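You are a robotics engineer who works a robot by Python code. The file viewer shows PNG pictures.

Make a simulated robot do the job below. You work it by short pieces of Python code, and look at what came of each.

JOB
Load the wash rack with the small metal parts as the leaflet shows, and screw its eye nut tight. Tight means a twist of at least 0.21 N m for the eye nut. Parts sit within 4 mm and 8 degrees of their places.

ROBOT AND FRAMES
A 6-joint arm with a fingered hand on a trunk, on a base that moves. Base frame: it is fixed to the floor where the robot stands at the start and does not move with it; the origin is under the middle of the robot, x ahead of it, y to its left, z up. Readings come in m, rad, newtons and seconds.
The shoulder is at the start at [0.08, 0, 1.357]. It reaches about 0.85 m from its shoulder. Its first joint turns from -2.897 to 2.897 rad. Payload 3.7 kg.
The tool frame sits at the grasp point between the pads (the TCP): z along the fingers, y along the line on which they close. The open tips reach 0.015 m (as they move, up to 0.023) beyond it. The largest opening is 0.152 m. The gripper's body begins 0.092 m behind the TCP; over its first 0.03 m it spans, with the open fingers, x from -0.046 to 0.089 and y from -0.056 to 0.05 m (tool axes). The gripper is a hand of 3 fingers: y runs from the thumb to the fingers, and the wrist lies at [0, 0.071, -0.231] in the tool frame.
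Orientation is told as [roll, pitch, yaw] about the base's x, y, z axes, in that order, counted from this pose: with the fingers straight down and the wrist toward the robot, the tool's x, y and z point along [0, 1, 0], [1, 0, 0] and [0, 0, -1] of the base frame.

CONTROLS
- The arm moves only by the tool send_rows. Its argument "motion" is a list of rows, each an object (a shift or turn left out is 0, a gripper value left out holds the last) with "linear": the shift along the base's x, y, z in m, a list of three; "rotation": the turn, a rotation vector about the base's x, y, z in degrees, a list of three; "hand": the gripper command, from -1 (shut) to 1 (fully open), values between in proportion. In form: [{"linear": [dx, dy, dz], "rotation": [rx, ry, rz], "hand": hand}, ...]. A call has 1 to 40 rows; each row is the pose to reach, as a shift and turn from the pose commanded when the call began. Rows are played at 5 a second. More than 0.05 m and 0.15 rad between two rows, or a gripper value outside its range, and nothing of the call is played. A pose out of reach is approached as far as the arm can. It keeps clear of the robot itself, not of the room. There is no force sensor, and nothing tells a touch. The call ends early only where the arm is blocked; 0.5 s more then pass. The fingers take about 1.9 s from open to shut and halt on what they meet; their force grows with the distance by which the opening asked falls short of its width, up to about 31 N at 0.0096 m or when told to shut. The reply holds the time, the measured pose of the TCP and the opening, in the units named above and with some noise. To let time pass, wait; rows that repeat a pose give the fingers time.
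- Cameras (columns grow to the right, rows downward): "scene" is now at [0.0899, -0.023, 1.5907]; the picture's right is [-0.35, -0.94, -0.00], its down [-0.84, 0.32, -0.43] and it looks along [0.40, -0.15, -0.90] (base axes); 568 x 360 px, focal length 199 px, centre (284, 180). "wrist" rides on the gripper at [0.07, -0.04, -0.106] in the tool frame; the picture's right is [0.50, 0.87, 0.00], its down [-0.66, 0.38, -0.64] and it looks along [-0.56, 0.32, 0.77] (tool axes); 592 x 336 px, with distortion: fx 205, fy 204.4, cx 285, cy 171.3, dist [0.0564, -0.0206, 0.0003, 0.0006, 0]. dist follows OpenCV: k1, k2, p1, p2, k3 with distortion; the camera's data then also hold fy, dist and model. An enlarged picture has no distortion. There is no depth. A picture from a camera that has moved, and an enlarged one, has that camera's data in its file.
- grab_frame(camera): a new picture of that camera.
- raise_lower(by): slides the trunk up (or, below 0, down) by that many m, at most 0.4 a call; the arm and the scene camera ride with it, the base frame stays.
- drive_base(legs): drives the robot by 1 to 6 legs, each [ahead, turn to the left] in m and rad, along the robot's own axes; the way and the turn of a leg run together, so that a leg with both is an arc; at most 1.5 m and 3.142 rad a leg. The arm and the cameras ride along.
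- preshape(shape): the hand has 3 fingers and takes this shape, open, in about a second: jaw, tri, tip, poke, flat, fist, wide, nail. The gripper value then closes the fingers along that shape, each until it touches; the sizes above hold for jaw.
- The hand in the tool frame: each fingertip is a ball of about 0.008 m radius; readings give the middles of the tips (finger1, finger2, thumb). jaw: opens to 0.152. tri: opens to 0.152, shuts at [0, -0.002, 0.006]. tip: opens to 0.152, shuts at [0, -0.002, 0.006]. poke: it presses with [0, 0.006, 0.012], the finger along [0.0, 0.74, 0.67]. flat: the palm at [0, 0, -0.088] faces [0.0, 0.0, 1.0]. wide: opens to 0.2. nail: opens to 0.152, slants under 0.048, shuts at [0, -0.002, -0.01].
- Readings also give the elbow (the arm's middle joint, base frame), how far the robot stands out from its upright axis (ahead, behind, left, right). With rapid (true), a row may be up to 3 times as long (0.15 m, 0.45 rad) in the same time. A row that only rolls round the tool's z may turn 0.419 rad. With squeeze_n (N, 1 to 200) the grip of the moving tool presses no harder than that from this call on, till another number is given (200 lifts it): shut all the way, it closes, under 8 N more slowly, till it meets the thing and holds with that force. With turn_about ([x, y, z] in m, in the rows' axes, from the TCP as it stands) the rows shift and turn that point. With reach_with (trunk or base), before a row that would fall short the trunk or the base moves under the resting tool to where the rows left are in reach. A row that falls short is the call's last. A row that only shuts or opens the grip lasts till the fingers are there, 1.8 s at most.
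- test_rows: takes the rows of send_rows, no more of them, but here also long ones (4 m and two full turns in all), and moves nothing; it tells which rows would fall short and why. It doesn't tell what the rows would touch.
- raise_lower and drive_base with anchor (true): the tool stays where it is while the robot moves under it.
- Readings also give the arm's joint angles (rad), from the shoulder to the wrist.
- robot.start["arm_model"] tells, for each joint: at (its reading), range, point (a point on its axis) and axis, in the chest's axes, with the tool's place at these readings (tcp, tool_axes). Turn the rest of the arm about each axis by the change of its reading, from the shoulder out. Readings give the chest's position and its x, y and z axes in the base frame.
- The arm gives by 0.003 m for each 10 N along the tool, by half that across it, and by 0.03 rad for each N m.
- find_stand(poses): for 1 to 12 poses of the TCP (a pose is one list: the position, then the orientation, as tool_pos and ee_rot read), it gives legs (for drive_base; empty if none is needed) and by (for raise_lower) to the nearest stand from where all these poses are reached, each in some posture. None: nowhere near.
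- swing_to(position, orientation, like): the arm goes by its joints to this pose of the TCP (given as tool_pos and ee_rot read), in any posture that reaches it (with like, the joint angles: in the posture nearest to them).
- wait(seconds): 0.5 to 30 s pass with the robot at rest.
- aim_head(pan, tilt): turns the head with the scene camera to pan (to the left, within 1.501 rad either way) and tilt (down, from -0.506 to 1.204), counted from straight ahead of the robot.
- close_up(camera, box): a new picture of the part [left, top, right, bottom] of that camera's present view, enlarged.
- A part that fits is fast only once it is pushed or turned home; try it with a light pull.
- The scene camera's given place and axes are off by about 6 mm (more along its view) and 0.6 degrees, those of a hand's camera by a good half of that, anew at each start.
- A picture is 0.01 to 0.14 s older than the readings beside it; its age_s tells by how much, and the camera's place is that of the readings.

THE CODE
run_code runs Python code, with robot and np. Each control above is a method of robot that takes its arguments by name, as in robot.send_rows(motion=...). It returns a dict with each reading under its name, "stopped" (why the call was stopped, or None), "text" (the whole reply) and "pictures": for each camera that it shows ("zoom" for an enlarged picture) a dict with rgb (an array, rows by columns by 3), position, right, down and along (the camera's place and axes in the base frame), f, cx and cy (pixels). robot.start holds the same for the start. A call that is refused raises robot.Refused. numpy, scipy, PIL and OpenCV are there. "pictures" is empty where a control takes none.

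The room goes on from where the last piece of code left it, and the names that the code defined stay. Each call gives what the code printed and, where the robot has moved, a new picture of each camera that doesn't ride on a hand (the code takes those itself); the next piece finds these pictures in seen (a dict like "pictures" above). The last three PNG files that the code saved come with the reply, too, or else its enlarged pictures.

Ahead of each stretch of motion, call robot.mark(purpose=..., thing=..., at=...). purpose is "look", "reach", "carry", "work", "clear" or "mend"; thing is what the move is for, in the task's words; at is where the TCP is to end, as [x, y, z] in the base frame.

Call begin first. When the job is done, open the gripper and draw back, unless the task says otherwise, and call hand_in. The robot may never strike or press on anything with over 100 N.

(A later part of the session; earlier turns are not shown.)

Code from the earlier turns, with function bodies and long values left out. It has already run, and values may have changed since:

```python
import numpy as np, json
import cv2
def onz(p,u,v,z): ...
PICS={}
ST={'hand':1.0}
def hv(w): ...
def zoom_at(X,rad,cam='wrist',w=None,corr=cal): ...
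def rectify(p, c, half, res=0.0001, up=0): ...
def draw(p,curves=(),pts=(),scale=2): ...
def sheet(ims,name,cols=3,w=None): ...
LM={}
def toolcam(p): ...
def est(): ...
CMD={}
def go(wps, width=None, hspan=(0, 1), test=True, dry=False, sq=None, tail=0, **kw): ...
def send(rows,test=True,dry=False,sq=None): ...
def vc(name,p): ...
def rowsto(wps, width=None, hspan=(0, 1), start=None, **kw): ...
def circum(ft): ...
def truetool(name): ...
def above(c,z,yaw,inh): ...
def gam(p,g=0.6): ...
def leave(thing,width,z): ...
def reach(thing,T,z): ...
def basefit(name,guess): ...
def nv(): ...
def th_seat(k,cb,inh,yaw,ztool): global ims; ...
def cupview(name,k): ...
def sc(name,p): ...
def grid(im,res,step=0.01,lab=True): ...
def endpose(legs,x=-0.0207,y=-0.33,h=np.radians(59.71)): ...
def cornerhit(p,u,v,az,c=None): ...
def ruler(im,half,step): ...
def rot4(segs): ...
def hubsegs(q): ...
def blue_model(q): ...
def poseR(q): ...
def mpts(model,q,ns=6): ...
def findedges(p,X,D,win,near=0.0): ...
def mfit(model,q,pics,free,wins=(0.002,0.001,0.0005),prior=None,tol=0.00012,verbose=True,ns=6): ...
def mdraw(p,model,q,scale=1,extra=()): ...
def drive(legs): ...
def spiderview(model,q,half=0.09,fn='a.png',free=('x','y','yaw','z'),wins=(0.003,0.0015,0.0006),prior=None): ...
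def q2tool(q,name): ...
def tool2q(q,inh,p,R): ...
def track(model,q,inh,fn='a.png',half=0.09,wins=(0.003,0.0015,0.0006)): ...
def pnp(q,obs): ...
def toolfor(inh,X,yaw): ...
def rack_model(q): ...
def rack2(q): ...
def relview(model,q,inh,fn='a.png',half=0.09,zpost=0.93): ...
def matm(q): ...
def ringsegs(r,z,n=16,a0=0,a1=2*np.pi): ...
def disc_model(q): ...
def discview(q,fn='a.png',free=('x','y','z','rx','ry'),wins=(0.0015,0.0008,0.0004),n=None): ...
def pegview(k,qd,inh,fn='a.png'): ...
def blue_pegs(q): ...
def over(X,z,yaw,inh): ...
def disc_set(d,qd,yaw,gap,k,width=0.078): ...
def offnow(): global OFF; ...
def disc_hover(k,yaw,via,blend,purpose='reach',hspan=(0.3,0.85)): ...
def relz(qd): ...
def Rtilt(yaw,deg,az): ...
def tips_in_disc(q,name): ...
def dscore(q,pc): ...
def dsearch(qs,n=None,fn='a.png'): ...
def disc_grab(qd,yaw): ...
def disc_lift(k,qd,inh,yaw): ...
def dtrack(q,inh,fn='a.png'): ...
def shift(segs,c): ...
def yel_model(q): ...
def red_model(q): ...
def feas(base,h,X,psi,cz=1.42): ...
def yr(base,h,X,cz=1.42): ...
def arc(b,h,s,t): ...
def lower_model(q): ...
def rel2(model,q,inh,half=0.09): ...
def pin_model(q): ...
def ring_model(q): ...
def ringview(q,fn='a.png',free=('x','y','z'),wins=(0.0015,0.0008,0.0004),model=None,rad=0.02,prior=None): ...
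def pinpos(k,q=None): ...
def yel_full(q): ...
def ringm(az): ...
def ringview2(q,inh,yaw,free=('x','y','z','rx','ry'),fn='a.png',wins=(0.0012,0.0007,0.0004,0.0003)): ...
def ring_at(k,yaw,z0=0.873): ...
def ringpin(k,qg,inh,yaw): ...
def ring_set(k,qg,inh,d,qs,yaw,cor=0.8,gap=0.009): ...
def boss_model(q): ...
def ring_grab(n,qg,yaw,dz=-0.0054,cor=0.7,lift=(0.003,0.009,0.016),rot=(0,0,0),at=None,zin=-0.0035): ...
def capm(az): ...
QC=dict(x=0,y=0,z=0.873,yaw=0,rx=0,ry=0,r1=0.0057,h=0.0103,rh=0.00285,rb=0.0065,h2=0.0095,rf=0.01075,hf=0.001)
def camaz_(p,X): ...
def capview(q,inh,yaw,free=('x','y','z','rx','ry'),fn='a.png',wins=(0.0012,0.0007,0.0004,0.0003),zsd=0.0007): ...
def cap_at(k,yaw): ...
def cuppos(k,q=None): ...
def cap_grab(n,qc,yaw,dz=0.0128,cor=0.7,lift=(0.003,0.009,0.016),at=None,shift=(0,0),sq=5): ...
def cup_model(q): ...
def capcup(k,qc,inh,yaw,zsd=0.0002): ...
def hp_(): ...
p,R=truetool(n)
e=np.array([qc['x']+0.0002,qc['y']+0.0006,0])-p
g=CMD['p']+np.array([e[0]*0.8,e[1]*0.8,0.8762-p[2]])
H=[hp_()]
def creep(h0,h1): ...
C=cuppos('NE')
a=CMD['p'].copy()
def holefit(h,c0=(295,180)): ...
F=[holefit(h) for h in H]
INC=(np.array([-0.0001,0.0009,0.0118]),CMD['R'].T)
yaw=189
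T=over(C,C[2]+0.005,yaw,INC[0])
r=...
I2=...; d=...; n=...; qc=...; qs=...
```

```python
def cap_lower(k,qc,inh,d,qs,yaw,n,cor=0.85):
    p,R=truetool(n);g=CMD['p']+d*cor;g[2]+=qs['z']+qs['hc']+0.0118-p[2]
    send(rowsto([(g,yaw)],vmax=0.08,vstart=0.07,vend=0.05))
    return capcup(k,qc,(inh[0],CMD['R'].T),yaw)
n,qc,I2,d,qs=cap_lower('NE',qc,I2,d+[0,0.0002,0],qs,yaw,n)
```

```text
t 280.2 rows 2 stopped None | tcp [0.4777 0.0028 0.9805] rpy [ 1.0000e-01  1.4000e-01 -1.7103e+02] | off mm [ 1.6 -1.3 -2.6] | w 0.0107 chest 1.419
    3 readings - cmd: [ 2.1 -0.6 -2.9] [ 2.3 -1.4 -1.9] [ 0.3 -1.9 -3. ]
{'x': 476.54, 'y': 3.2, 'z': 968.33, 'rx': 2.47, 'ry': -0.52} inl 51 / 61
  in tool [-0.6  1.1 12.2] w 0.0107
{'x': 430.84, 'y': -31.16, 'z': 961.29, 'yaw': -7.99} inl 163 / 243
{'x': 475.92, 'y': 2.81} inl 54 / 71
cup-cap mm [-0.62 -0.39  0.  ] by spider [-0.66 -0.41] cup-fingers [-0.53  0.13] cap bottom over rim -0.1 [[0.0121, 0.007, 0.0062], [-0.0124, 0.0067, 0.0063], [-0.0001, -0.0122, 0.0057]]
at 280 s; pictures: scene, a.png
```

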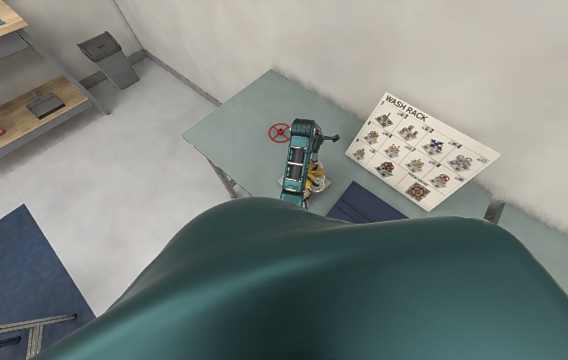

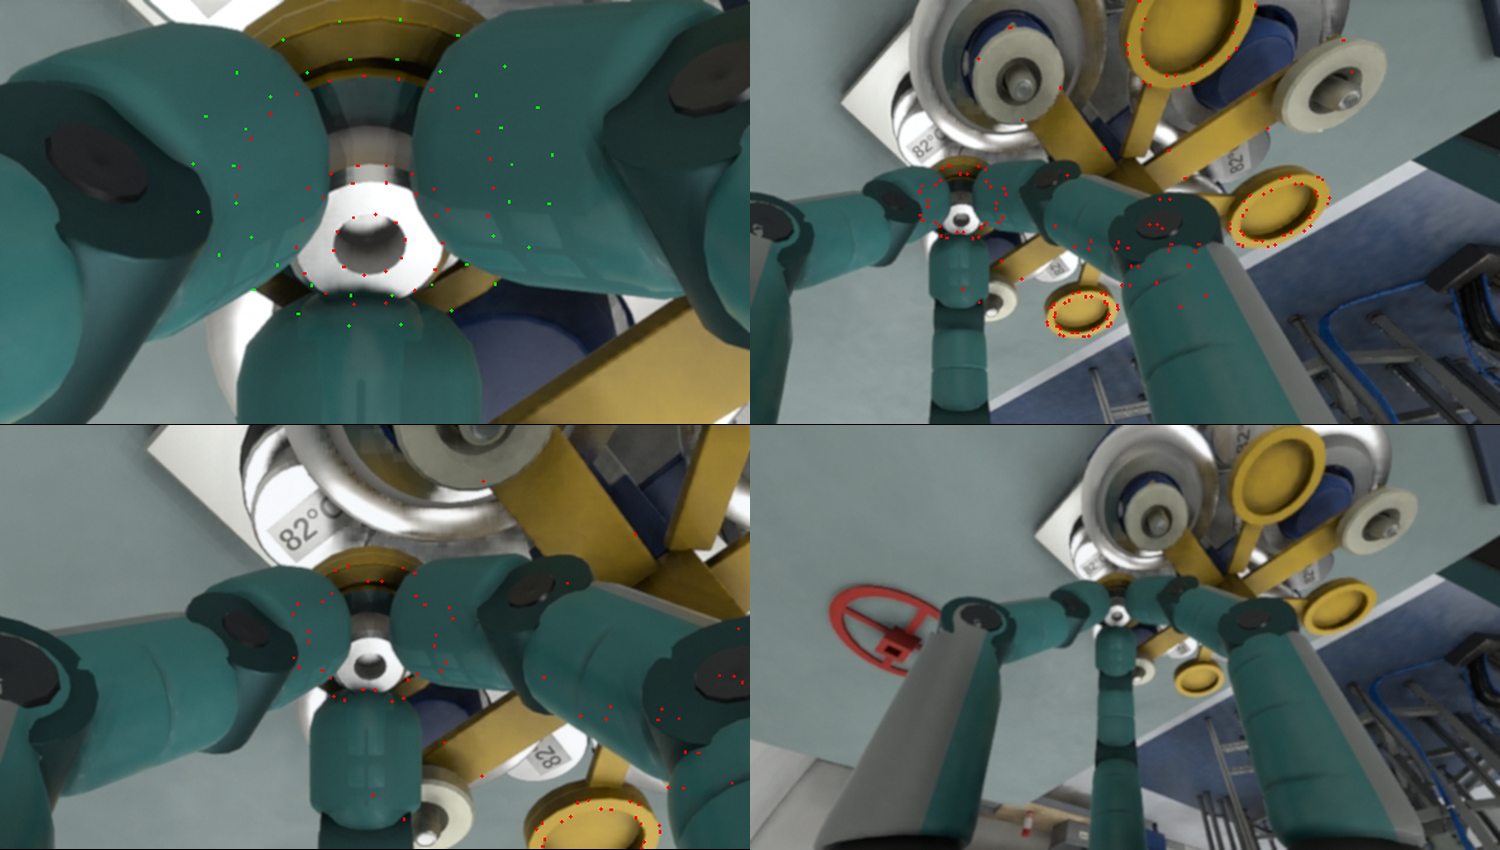

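```python
def cap_release(k,d,qs,yaw,dz=-0.0008,cor=0.5):
    v=[float(d[0]*cor),float(d[1]*cor),dz]
    a=CMD['p']+v;robot.mark(purpose='clear',thing='cap',at=[float(a[0]),float(a[1]),1.01])
    send([{'linear':v,'rotation':[0,0,0]},{'linear':v,'rotation':[0,0,0],'hand':hv(0.019)}],test=False);print(ST['last']['fingertips'])
    C=cuppos(k,qs);q0=dict(QC);q0.update(x=C[0],y=C[1],z=qs['z']+0.003,rx=0,ry=0,yaw=0)
    n,q,_=capview(q0,None,yaw,wins=(0.0015,0.001,0.0006,0.0004),zsd=0.001);print('cap-cup',((np.array([q['x'],q['y'],q['z']])-C)*1000).round(1));return n,q
CS={};n,CS['NE']=cap_release('NE',d,qs,yaw)
```

```text
t 281.8 rows 2 stopped None | tcp [0.4766 0.0019 0.9794] rpy [ 1.2000e-01  1.0000e-01 -1.7101e+02] | off mm [ 0.8 -2.  -2.9] | w 0.0182 chest 1.419
    3 readings - cmd: [ 1.9 -1.8 -1.9] [ 1.  -1.9 -3.4] [-0.5 -2.1 -3.4]
[[0.0168, 0.0102, 0.0075], [-0.0149, 0.0092, 0.0058], [0.0007, -0.0171, 0.0057]]
{'x': 475.27, 'y': 2.62, 'z': 964.12, 'rx': 2.63, 'ry': 1.55} inl 57 / 85
  in tool [-0.9  1.3 15.3] w 0.0182
cap-cup [-0.6 -0.2 -4.3]
at 282 s; pictures: scene, a.png
```

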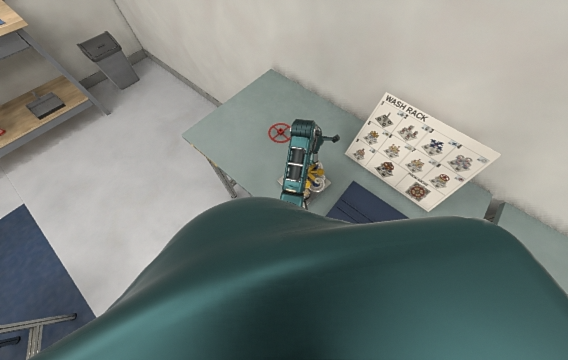

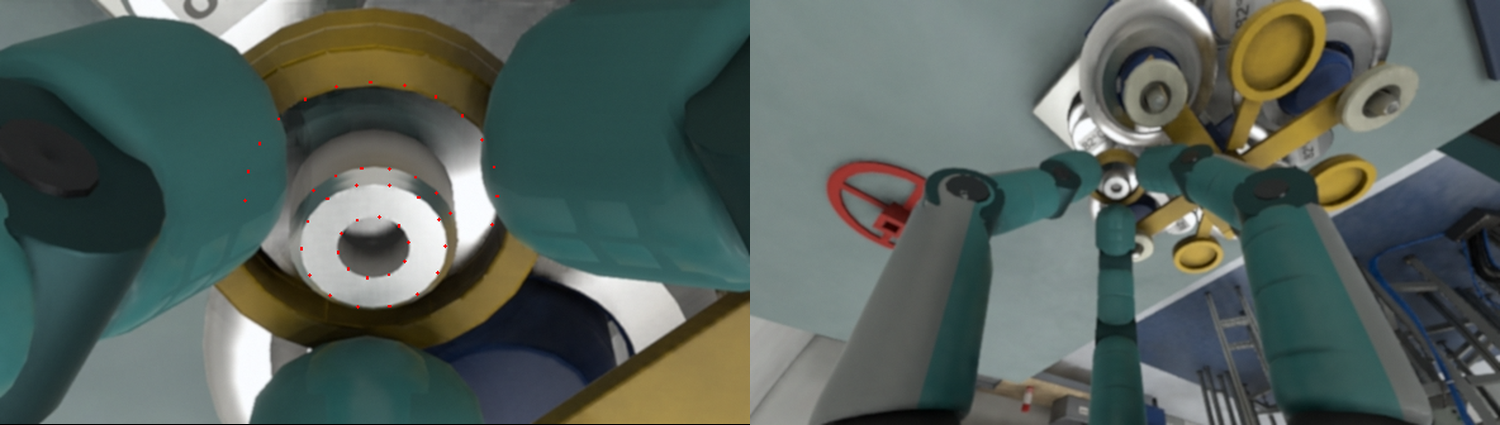

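```python
offnow();yaw=119
LM['cap2'][:2]=[0.4455,-0.4338]
a=CMD['p'].copy();T=over([0.4425,-0.4338],0.898,yaw,np.array([0,0,0]))
reach('cap',T,0.885)
r=go([((a[0]+0.001,a[1],1.012),187),((0.505,-0.13,1.003),155),((T[0]+0.004,T[1]+0.01,0.93),yaw+1),(T,yaw)],width=0.0158,hspan=(0.4,0.5),blend=[0.012,0.05,0.025],vmax=1,vstart=0.25,vend=0.15)
if r:
    print(ST['last']['fingertips']);n,qc=cap_at('cap2',yaw)
    V=PICS[n];V['w']=zoom_at([0.44,-0.44,0.878],0.04,w=V['full']);pw=vc(n,V['w']);p,R=truetool(n)
    ruler(rectify(gam(pw),[p[0],p[1],0.8795],0.05,0.000125),0.05,0.002).save('b.png')
```

```text
t 285.1 rows 15 stopped None | tcp [ 0.4424 -0.4343  0.8984] rpy [2.000e-01 1.100e-01 1.194e+02] | off mm [ 0.2 -1.7 -2. ] | w 0.016 chest 1.419
    3 readings - cmd: [ 0.2 -2.  -1.4] [ 1.3 -2.6 -1.5] [-1.  -0.5 -3. ]
[[0.0141, 0.0075, 0.006], [-0.0142, 0.0081, 0.0058], [0.0005, -0.0155, 0.0053]]
{'x': 444.94, 'y': -434.57} inl 46 / 72
  in tool [-2.2 -1.5 25.4] w 0.016
at 285 s; pictures: scene, a.png, b.png
```

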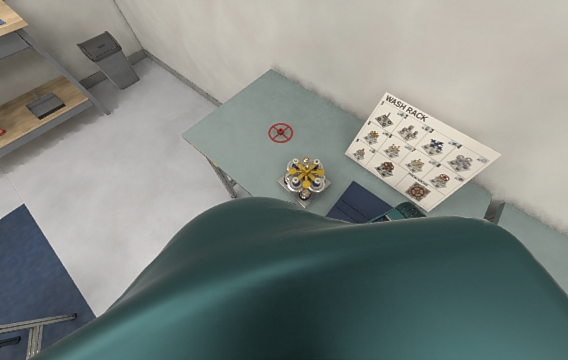

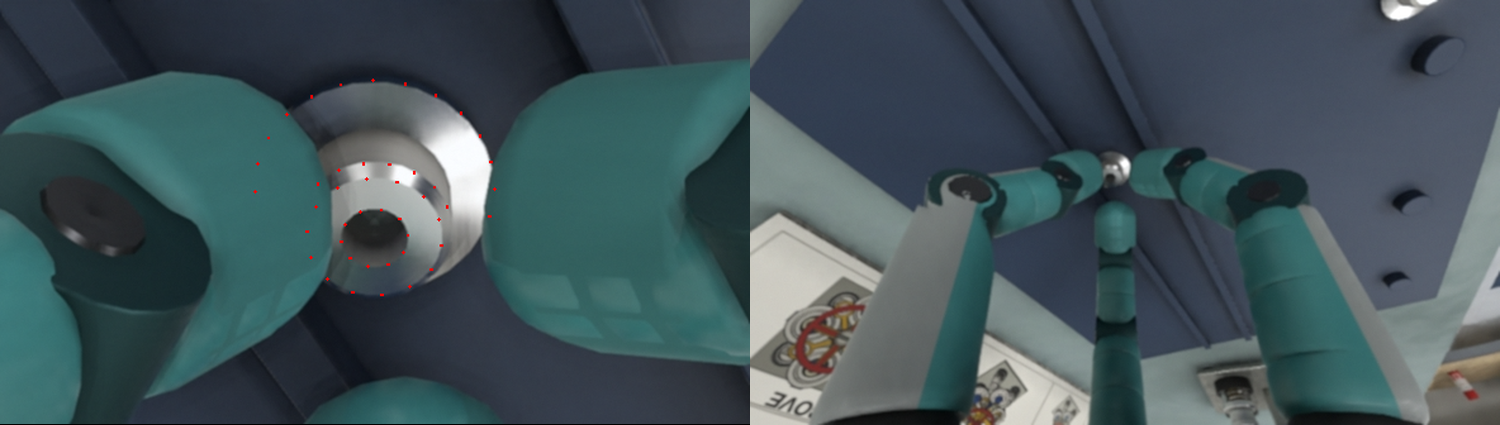

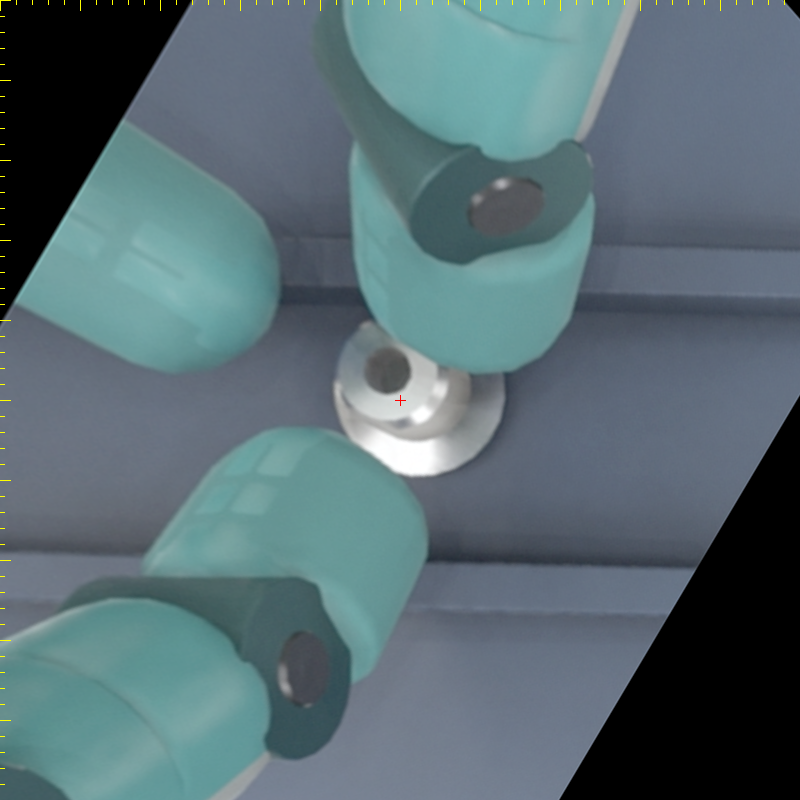

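```python
p,R=truetool(n);g=CMD['p']+np.array([0,(qc['y']-p[1])*0.7,0.8888-p[2]])
send(rowsto([(g,yaw)],vmax=0.12,vstart=0.12,vend=0.07));print(ST['last']['fingertips']);H=[hp_()]
send([{'linear':[0,0,0],'rotation':[0,0,0],'hand':-1.0}],sq=3,test=False);print(ST['last']['fingertips'],circum(ST['last']['fingertips']));H.append(hp_())
if 0.006<ST['last']['gripper_width']<0.017:
    send([{'linear':[0,0,z],'rotation':[0,0,0]} for z in (-0.003,-0.0055)]);print(ST['last']['fingertips'],circum(ST['last']['fingertips']));H.append(hp_())
F=[holefit(h) for h in H];print([(f[0]*1000).round(2) for f in F]);sheet([f[1] for f in F],'a.png',cols=3)
```

```text
t 286.0 rows 3 stopped None | tcp [ 0.4418 -0.4348  0.8882] rpy [  0.17   0.2  119.35] | off mm [-0.4 -1.9 -2.6] | w 0.016 chest 1.419
    3 readings - cmd: [-0.4 -1.3 -2.6] [ 0.  -2.9 -2.4] [-0.8 -1.7 -2.9]
[[0.0141, 0.0075, 0.006], [-0.0142, 0.0081, 0.0058], [0.0005, -0.0155, 0.0053]]
t 286.9 rows 1 stopped None | tcp [ 0.4419 -0.4341  0.8895] rpy [  0.22   0.2  119.41] | off mm [-0.3 -1.2 -1.3] | w 0.0076 chest 1.419
    3 readings - cmd: [ 0.5 -0.5 -0.6] [-0.1 -1.6 -0.6] [-1.2 -1.7 -2.6]
[[0.0075, 0.0039, 0.0069], [-0.0122, 0.0069, 0.0058], [0.0002, -0.0132, 0.0063]] (array([-0.00340858, -0.00155131]), np.float64(0.01219482646303085))
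t 287.5 rows 2 stopped None | tcp [ 0.4428 -0.4346  0.8899] rpy [-3.0000e-02  6.0000e-01  1.1938e+02] | off mm [ 0.6 -1.8  4.7] | w 0.0077 chest 1.4194
    3 readings - cmd: [ 1.6 -2.7  4.5] [ 0.4 -1.1  5.4] [-0.4 -1.6  4.1]
[[0.0056, 0.003, 0.0041], [-0.0093, 0.0058, 0.0044], [-0.0003, -0.0096, 0.0048]] (array([-0.002816  , -0.00074052]), np.float64(0.009209811571566875))
[array([-0.17,  0.72]), array([-0.96,  0.57]), array([0.  , 1.05])]
at 288 s; pictures: scene, a.png
```

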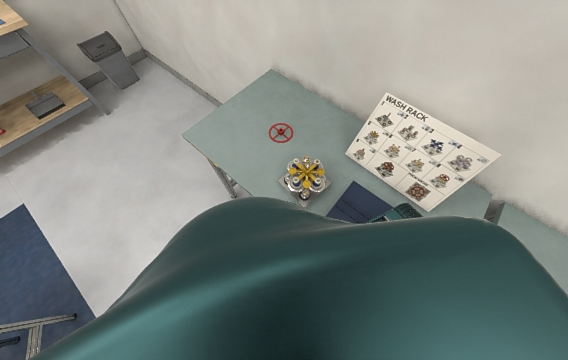

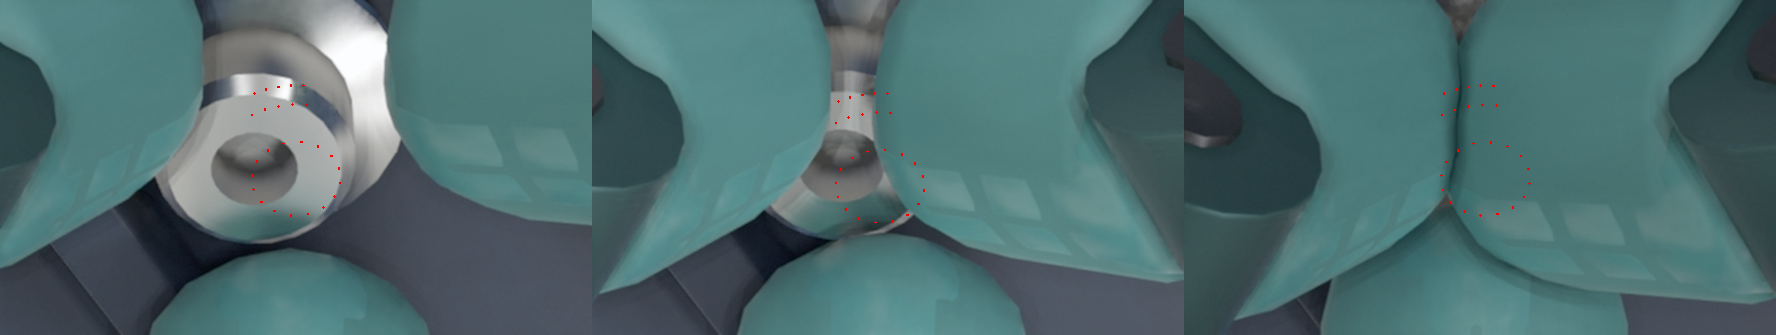

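```python
robot.mark(purpose='mend',thing='cap',at=[0.45,-0.434,0.897])
a=CMD['p'].copy();yaw=59
T=over([0.4500,-0.4345],0.898,yaw,np.zeros(3))
r=go([((a[0],a[1],0.9005),116),(T,yaw)],width=0.029,hspan=(0.15,0.5),blend=0.002,vmax=1,vstart=0.35,vend=0.3,dry=True)
rows=[{'linear':[0,0,0.007],'rotation':[0,0,0]}]+rowsto([((a[0]+0.001,a[1],0.9005),112),(T,yaw)],width=0.029,hspan=(0.1,0.5),start=(a+[0,0,0.007],CMD['R']),blend=0.002,vmax=1,vstart=0.6,vend=0.3)
r=send(rows)
if r:
    print(ST['last']['fingertips']);n,qc=cap_at('cap2',yaw)
    V=PICS[n];V['w']=zoom_at([0.448,-0.434,0.878],0.04,w=V['full']);pw=vc(n,V['w']);p,R=truetool(n)
    ruler(rectify(gam(pw),[p[0],p[1],0.8795],0.05,0.000125),0.05,0.002).save('b.png')
```

```text
11 rows; TEST: every row is in reach
fingertips at the last pose, as now bent (base frame): [[0.447, -0.428, 0.894], [0.46, -0.434, 0.893], [0.445, -0.443, 0.893]]
t 290.2 rows 11 stopped None | tcp [ 0.4498 -0.4337  0.8983] rpy [ 0.29  0.41 59.01] | off mm [ 0.1 -0.4 -2.1] | w 0.0281 chest 1.4198
    3 readings - cmd: [-0.3 -0.5 -1.9] [ 1.  -0.4 -2.3] [-0.4 -0.1 -2.1]
[[0.019, 0.0115, 0.0058], [-0.0185, 0.0108, 0.0065], [0.0008, -0.023, 0.0062]]
{'x': 445.05, 'y': -434.18} inl 67 / 87
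  in tool [ 3.6 -2.7 25.3] w 0.0281
at 290 s; pictures: scene, a.png, b.png
```

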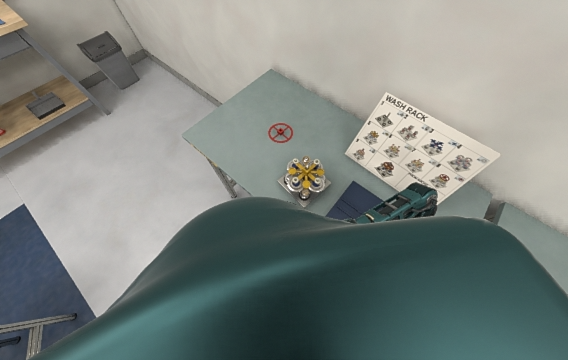

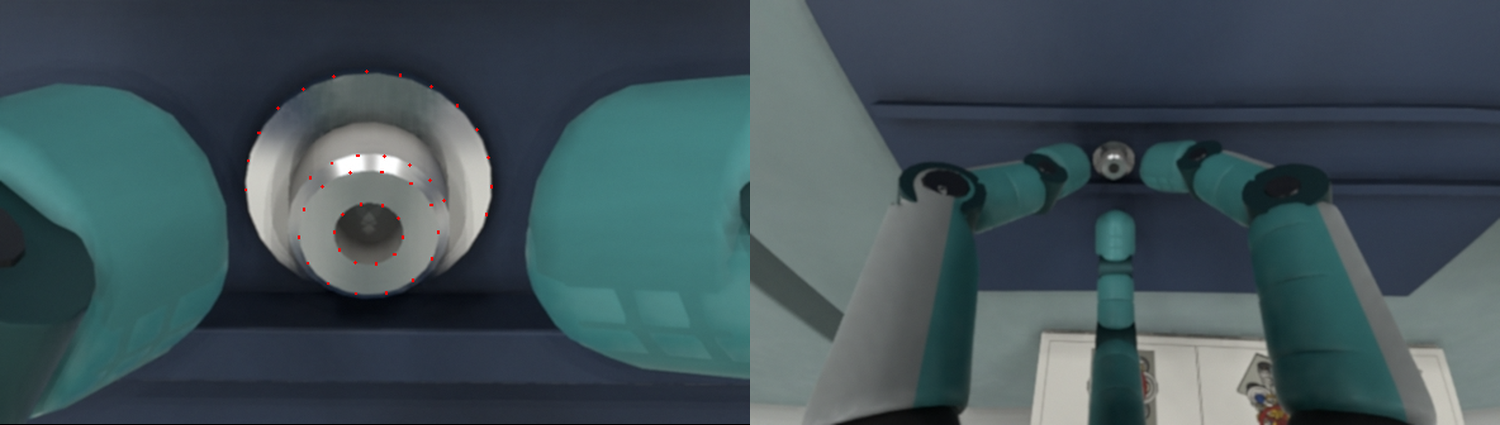

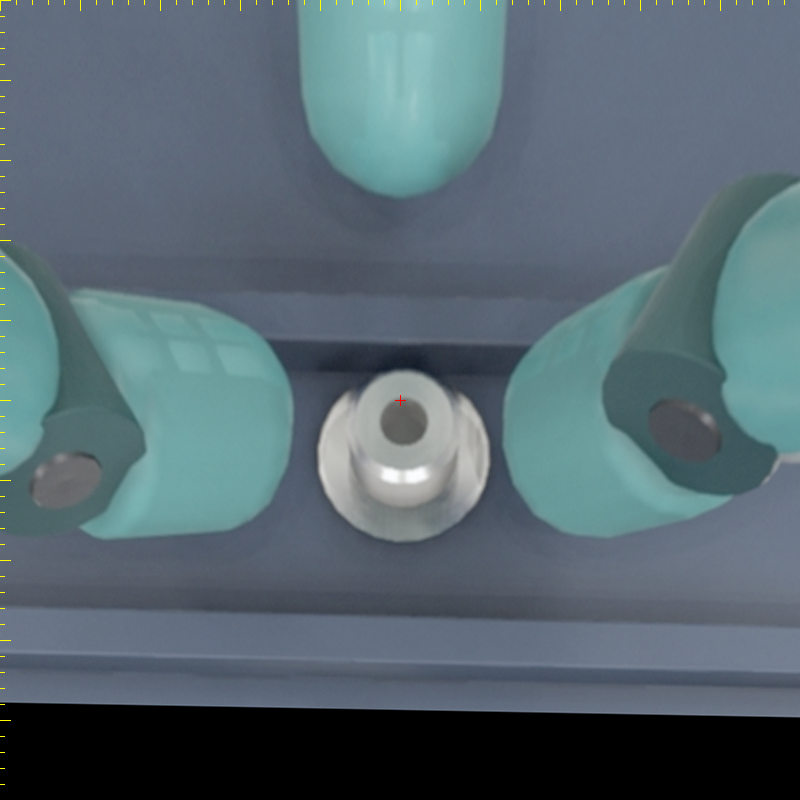

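```python
p,R=truetool(n);g=CMD['p']+np.array([0.0008,(qc['y']-p[1])*0.8,0.8845-p[2]])
reach('cap',g,0.8845)
send(rowsto([(g,yaw)],vmax=0.14,vstart=0.14,vend=0.06));print(ST['last']['fingertips'])
BOX2=[252,122,330,166]
def hp2(): return robot.close_up(camera='wrist',box=BOX2)['pictures']['zoom']
H=[hp2()]
p,R=est()
if p[2]<0.886:
    send([{'linear':[0,0,0],'rotation':[0,0,0],'hand':-1.0}],sq=3,test=False);print(ST['last']['fingertips']);H.append(hp2())
sheet([gam(h,0.7)['rgb'] for h in H],'a.png',cols=2,w=900)
```

```text
t 291.1 rows 3 stopped None | tcp [ 0.4509 -0.4355  0.8846] rpy [ 0.19  0.38 59.18] | off mm [ 0.4 -1.8 -2. ] | w 0.0281 chest 1.4198
    3 readings - cmd: [-0.5 -2.6 -1.3] [ 0.8 -2.  -2.7] [ 1.  -0.8 -1.8]
[[0.019, 0.0115, 0.0058], [-0.0185, 0.0108, 0.0065], [0.0008, -0.023, 0.0062]]
t 292.1 rows 1 stopped None | tcp [ 0.4509 -0.4349  0.885 ] rpy [ 0.18  0.34 59.15] | off mm [ 0.4 -1.1 -1.6] | w 0.0129 chest 1.4198
    3 readings - cmd: [-0.4 -1.6 -1.3] [ 0.2 -1.5 -2.1] [ 1.4 -0.3 -1.5]
[[0.0131, 0.0068, 0.0076], [-0.0153, 0.0083, 0.0069], [-0.0005, -0.0159, 0.0064]]
at 292 s; pictures: scene, a.png
```

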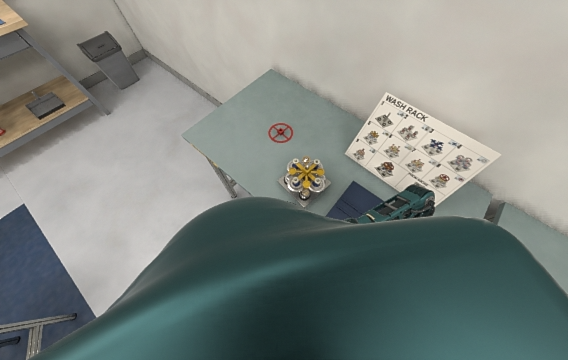

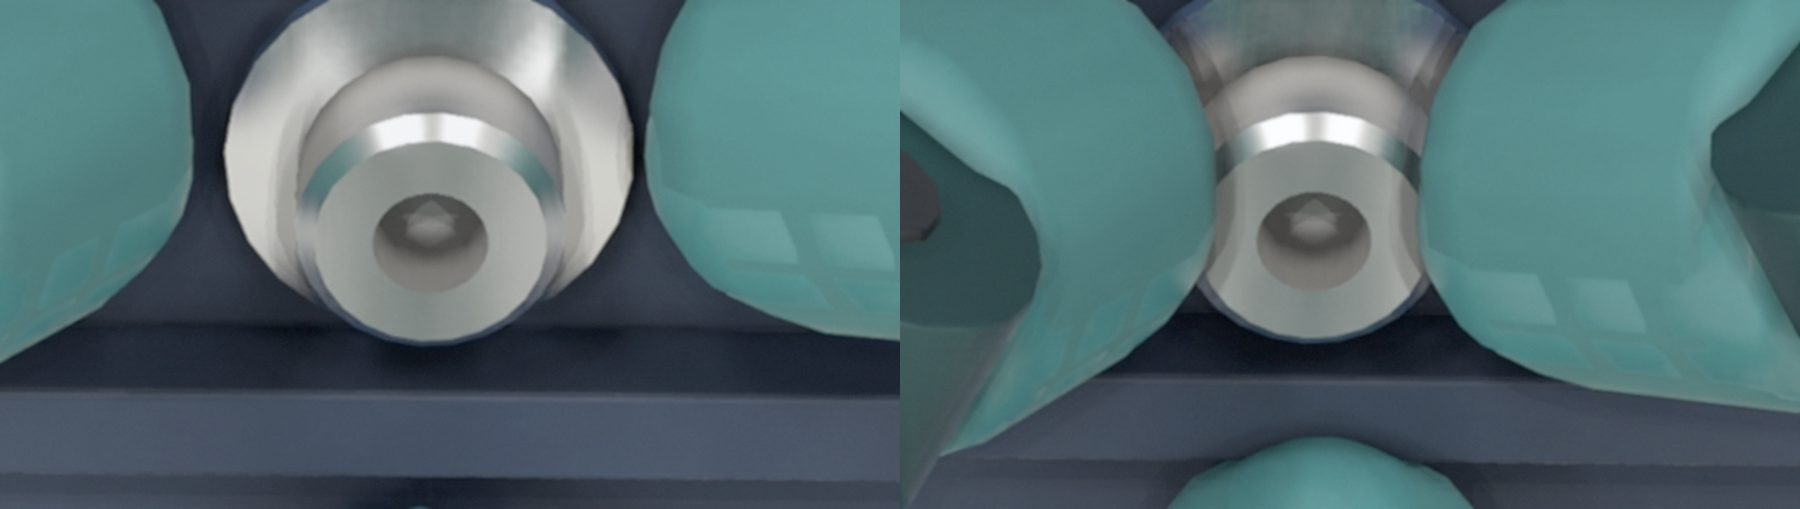

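```python
C=cuppos('SE');robot.mark(purpose='carry',thing='cap',at=[float(C[0]),float(C[1]),0.98])
send([{'linear':[0,0,z],'rotation':[0,0,0]} for z in (0.003,0.007,0.011)]);print(ST['last']['fingertips'],circum(ST['last']['fingertips']));H.append(hp2())
sheet([gam(h,0.7)['rgb'] for h in H[-2:]],'a.png',cols=2,w=900)
```

```text
t 293.0 rows 3 stopped None | tcp [ 0.4513 -0.434   0.8956] rpy [ 0.15  0.4  59.16] | off mm [ 0.8 -0.3 -2. ] | w 0.0125 chest 1.4198
    3 readings - cmd: [ 1.1 -1.4 -1.5] [ 0.7  0.1 -2.4] [ 0.7  0.4 -2.2]
[[0.0133, 0.0072, 0.0059], [-0.0098, 0.0059, 0.0056], [0.0002, -0.0148, 0.0056]] (array([ 0.0021793 , -0.00107836]), np.float64(0.01386366210354426))
at 293 s; pictures: scene, a.png
```

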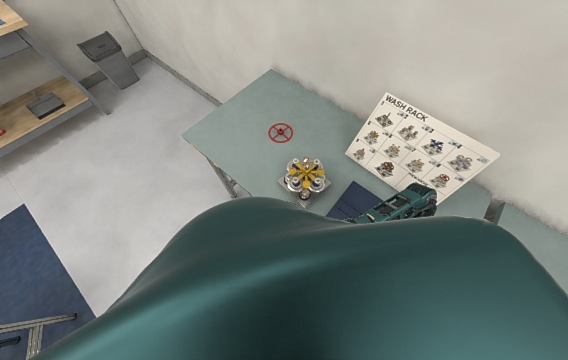

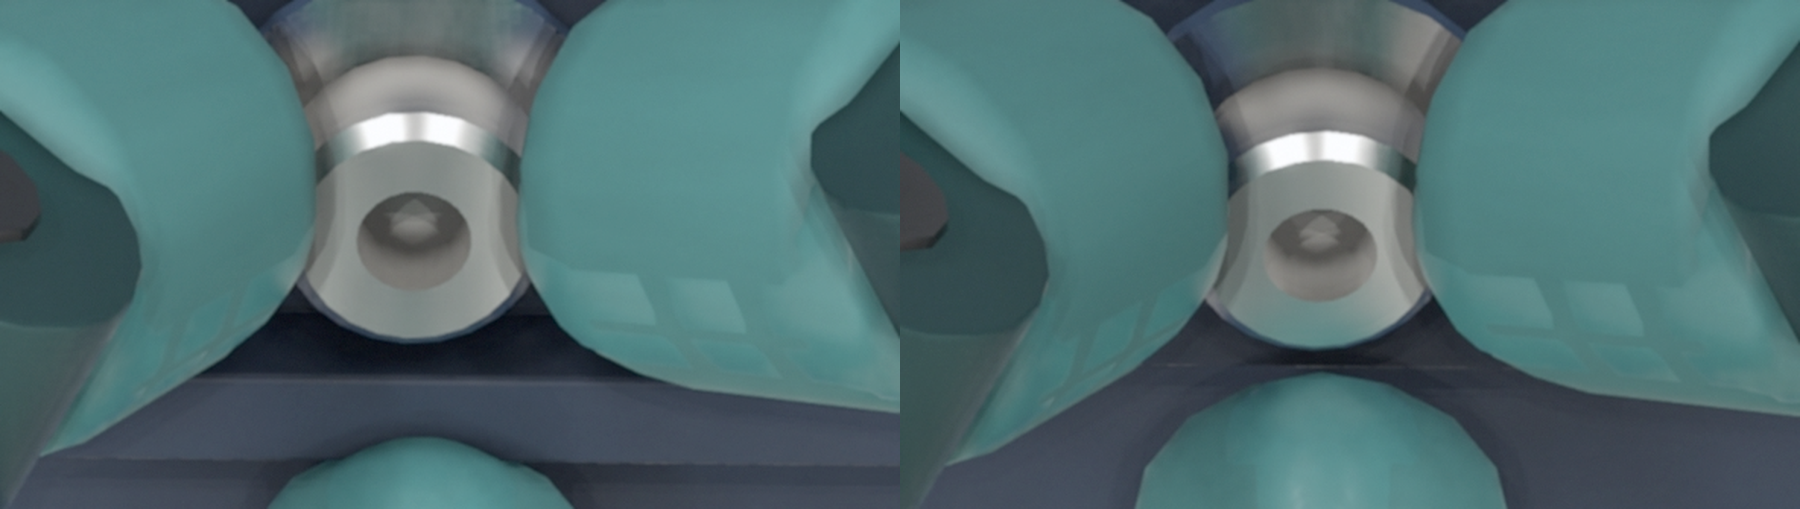

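```python
send([{'linear':list(v),'rotation':[0,0,0]} for v in [(0.012,0,0.0005),(0.034,0,0),(0.046,0,-0.006),(0.047,0,-0.0108)]]);print(ST['last']['fingertips']);H.append(hp2())
sheet([gam(h,0.7)['rgb'] for h in H[-2:]],'b.png',cols=2,w=900)
if ST['last']['gripper_width']>0.009:
    v=[-0.0035,0,0.0004]
    send([{'linear':[0,0,0],'rotation':[0,0,0],'hand':hv(0.021)},{'linear':v,'rotation':[0,0,0]}],test=False);print(ST['last']['fingertips'])
    p,R=est();LM['cap2'][:2]=p[:2]+[-0.001,0];n,qc=cap_at('cap2',yaw)
```

```text
t 294.2 rows 4 stopped None | tcp [ 0.4978 -0.4352  0.8863] rpy [ 0.17  0.36 59.14] | off mm [ 0.3 -1.5 -0.5] | w 0.0125 chest 1.4198
    3 readings - cmd: [ 0.4 -2.5  0.5] [ 0.4 -1.5 -0.6] [ 0.3 -0.4 -1.5]
[[0.0133, 0.0072, 0.0059], [-0.0098, 0.0059, 0.0056], [0.0002, -0.0148, 0.0056]]
t 295.6 rows 2 stopped None | tcp [ 0.4944 -0.434   0.8852] rpy [ 0.23  0.42 59.1 ] | off mm [ 0.4 -0.3 -1.9] | w 0.0197 chest 1.4198
    3 readings - cmd: [ 0.2 -0.4 -2.1] [ 0.6 -0.2 -1.7] [ 0.4 -0.2 -2. ]
[[0.016, 0.0101, 0.0075], [-0.016, 0.0088, 0.0067], [-0.0005, -0.0195, 0.0054]]
{'x': 493.31, 'y': -434.54} inl 56 / 82
  in tool [ 0.6 -1.  12.3] w 0.0197
at 296 s; pictures: scene, b.png, a.png
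```

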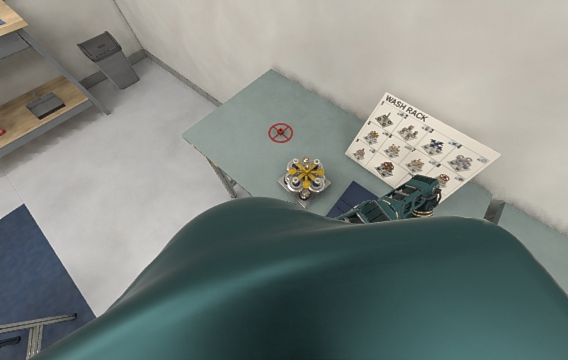

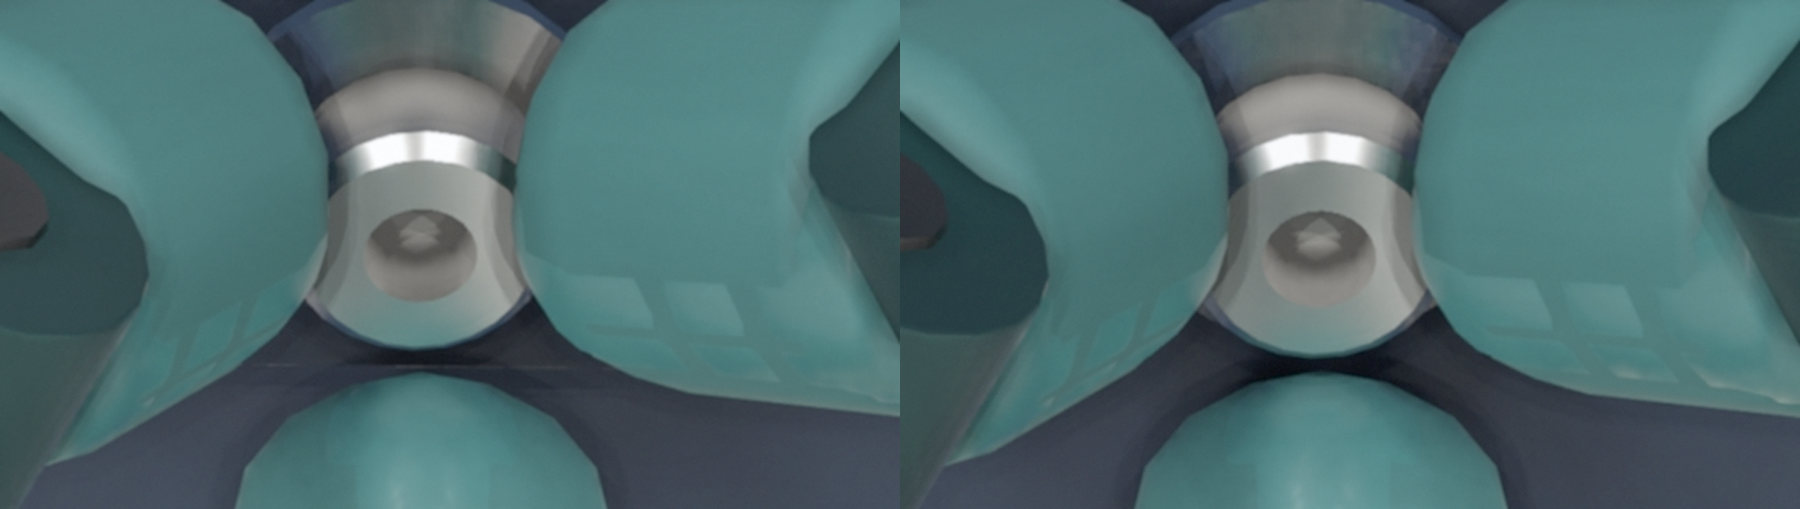

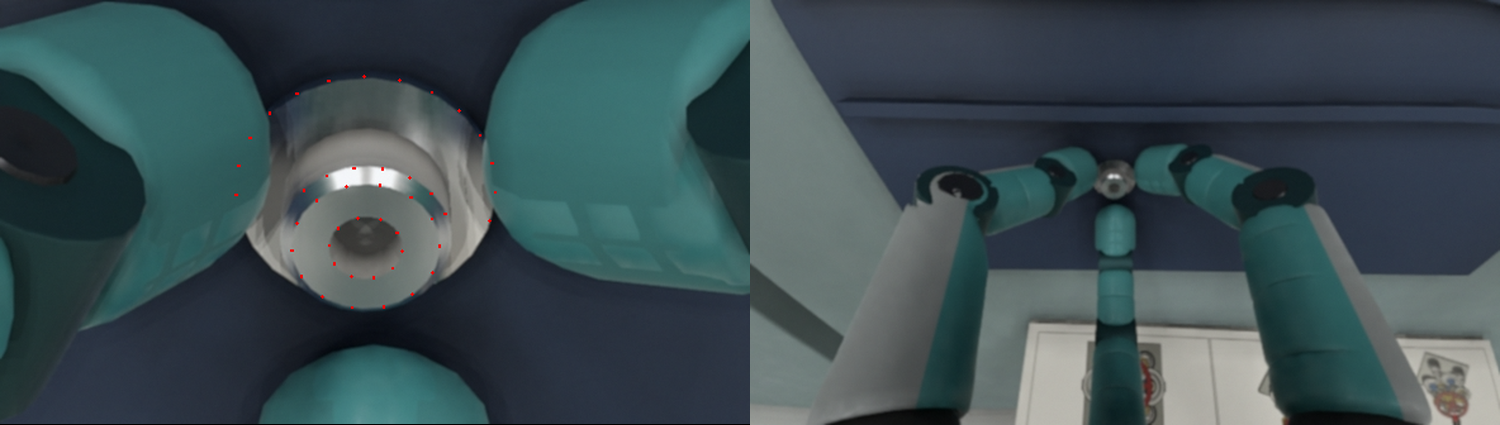

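```python
def holefit(h,cc=None):
    tc=toolcam(h)
    def m(q): return ringsegs(0.0027,0,16)+ringsegs(0.0057,0,5,np.radians(-30-12),np.radians(-30+18))+ringsegs(0.0066,0.0009,5,np.radians(-30-10),np.radians(-30+15))
    cc=circum(ST['last']['fingertips'])[0] if cc is None else cc
    q=dict(x=cc[0],y=cc[1],z=0.002,yaw=0)
    q=mfit(m,q,[tc],['x','y'],wins=(0.0009,0.0005,0.0003,0.0002),ns=2,tol=0.00004,verbose=False);return np.array([q['x'],q['y']]),draw(gam(tc,0.7),[mpts(m,q,1)[0]],scale=1)
v=[-0.0009,-0.0004,-0.0009]
send([{'linear':v,'rotation':[0,0,0]},{'linear':v,'rotation':[0,0,0],'hand':-1.0}],sq=3,test=False);print(ST['last']['fingertips'],circum(ST['last']['fingertips']))
H=[hp_()];F=[holefit(H[0])]
if 0.009<ST['last']['gripper_width']<0.014:
    a=CMD['p'].copy()
    send([{'linear':[0,0,0.003],'rotation':[0,0,0]}]+rowsto([(a+[0.001,0.003,0.008],63),(a+[0.012,0.11,0.012],100)],start=(a+[0,0,0.003],CMD['R']),vmax=0.8,vstart=0.25,vend=0.3,blend=0.003))
    print(ST['last']['fingertips'],circum(ST['last']['fingertips']));H.append(hp_());F.append(holefit(H[1],F[0][0]))
print([(f[0]*1000).round(2) for f in F]);sheet([f[1] for f in F],'a.png',cols=2,w=800)
```

```text
t 296.9 rows 2 stopped None | tcp [ 0.4937 -0.4354  0.8851] rpy [ 0.25  0.37 59.13] | off mm [ 0.6 -1.3 -1.2] | w 0.0117 chest 1.4198
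    3 readings - cmd: [ 0.9 -2.1 -0.6] [ 0.6 -1.4 -1.4] [ 0.3 -0.5 -1.5]
[[0.012, 0.0071, 0.0058], [-0.0108, 0.0061, 0.0062], [0.0, -0.014, 0.0056]] (array([ 0.00091392, -0.00055744]), np.float64(0.013473587399183468))
t 299.2 rows 10 stopped None | tcp [ 0.5055 -0.3247  0.8971] rpy [  0.26   0.59 100.03] | off mm [ 0.4 -0.6 -1.2] | w 0.0117 chest 1.4198
    3 readings - cmd: [ 0.2 -0.8 -1.3] [ 0.5 -1.  -1. ] [ 0.5  0.2 -1.4]
[[0.012, 0.0071, 0.0058], [-0.0108, 0.0061, 0.0062], [0.0, -0.014, 0.0056]] (array([ 0.00091392, -0.00055744]), np.float64(0.013473587399183468))
[array([ 0.31, -0.4 ]), array([ 0.17, -0.34])]
at 299 s; pictures: scene, a.png
```

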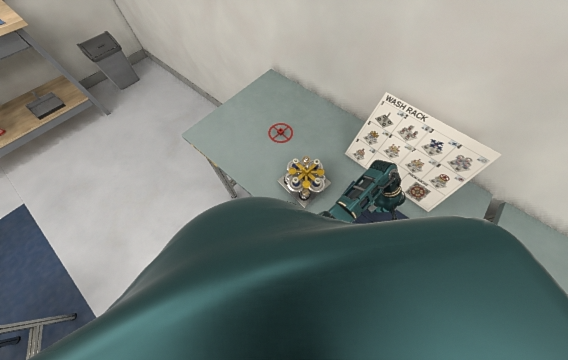

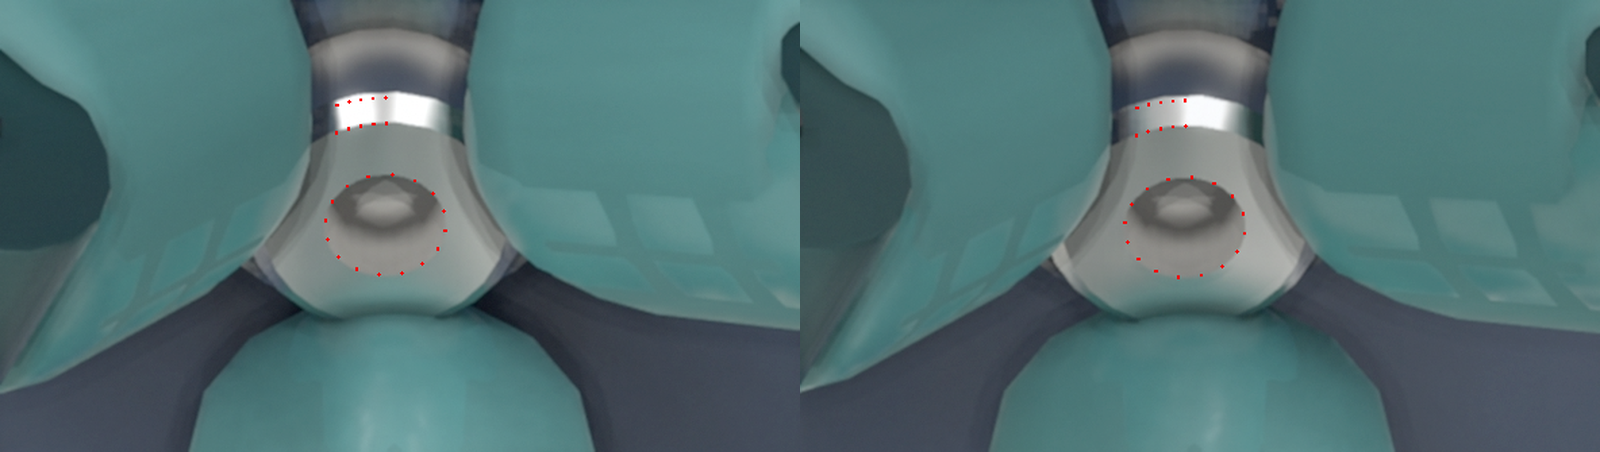

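```python
INC=(np.array([0.0002,-0.0003,0.0119]),CMD['R'].T)
offnow();yaw=132;T=over(C,C[2]+0.005,yaw,INC[0]);print(T)
r=go([((0.49,-0.2,0.98),120),((T[0]+0.002,T[1]-0.006,1.003),yaw),(T,yaw)],blend=[0.05,0.01],vmax=0.75,vstart=0.25,vend=0.12)
if r:
    print((holefit(hp_())[0]*1000).round(2))
    n,qc,I2,d,qs=capcup('SE',qc,(INC[0],CMD['R'].T),yaw)
```

```text
[ 0.46380713 -0.07523019  0.9876763 ]
t 301.9 rows 11 stopped None | tcp [ 0.4644 -0.0769  0.9848] rpy [  0.14   0.16 132.23] | off mm [ 0.6 -1.7 -2.8] | w 0.0118 chest 1.4198
    3 readings - cmd: [ 0.2 -0.9 -2. ] [ 1.1 -2.7 -3.5] [ 0.5 -1.5 -3. ]
[-0.07 -0.33]
{'x': 465.25, 'y': -76.74, 'z': 972.58, 'rx': 0.7, 'ry': -2.88} inl 48 / 63
  in tool [-0.8 -0.4 12.3] w 0.0118
{'x': 431.62, 'y': -30.21, 'z': 961.27, 'yaw': -9.43} inl 76 / 195
{'x': 463.77, 'y': -76.08} inl 30 / 58
cup-cap mm [-1.48  0.67  0.  ] by spider [-0.81  0.66] cup-fingers [-1.02  1.02] cap bottom over rim 4.1 [[0.0114, 0.0068, 0.0057], [-0.0115, 0.0072, 0.0057], [0.0, -0.014, 0.0056]]
at 302 s; pictures: scene, a.png
```

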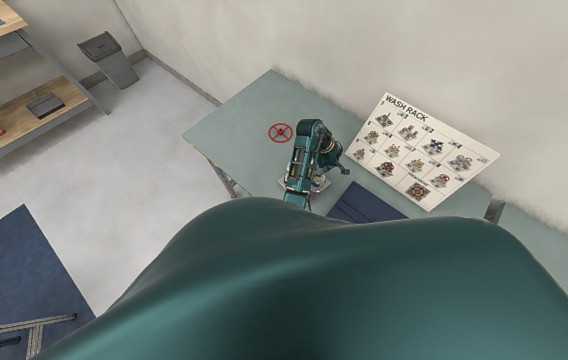

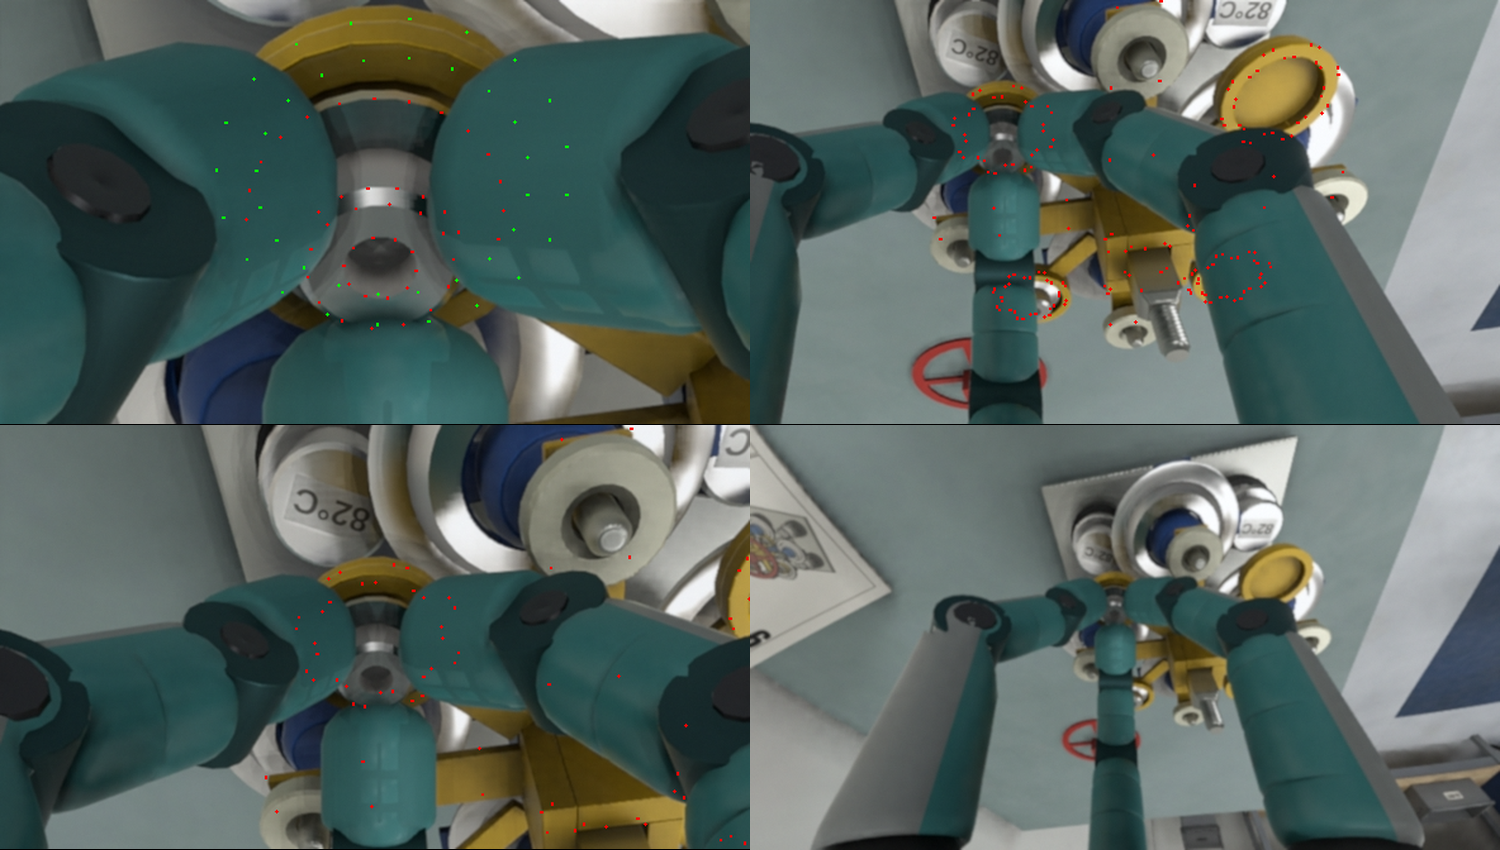

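```python
n,qc,I2,d,qs=cap_lower('SE',qc,I2,np.array([-0.0012,0.0006,0]),qs,yaw,n)
```

```text
t 302.8 rows 2 stopped None | tcp [ 0.4635 -0.0766  0.981 ] rpy [3.0000e-02 1.3000e-01 1.3223e+02] | off mm [ 0.7 -1.8 -2.1] | w 0.0118 chest 1.4199
    3 readings - cmd: [ 1.3 -2.4 -0.9] [ 0.4 -1.8 -2.5] [ 0.6 -1.4 -2.8]
{'x': 464.35, 'y': -76.26, 'z': 968.46, 'rx': -0.75, 'ry': -1.87} inl 49 / 63
  in tool [-0.8 -0.3 12.6] w 0.0118
{'x': 431.3, 'y': -30.46, 'z': 962.43, 'yaw': -8.58} inl 95 / 196
{'x': 464.83, 'y': -75.95} inl 45 / 66
cup-cap mm [0.48 0.31 0.  ] by spider [0.44 0.4 ] cup-fingers [0.9  0.78] cap bottom over rim -1.1 [[0.0114, 0.0068, 0.0057], [-0.0115, 0.0072, 0.0057], [0.0, -0.014, 0.0056]]
at 303 s; pictures: scene, a.png
```

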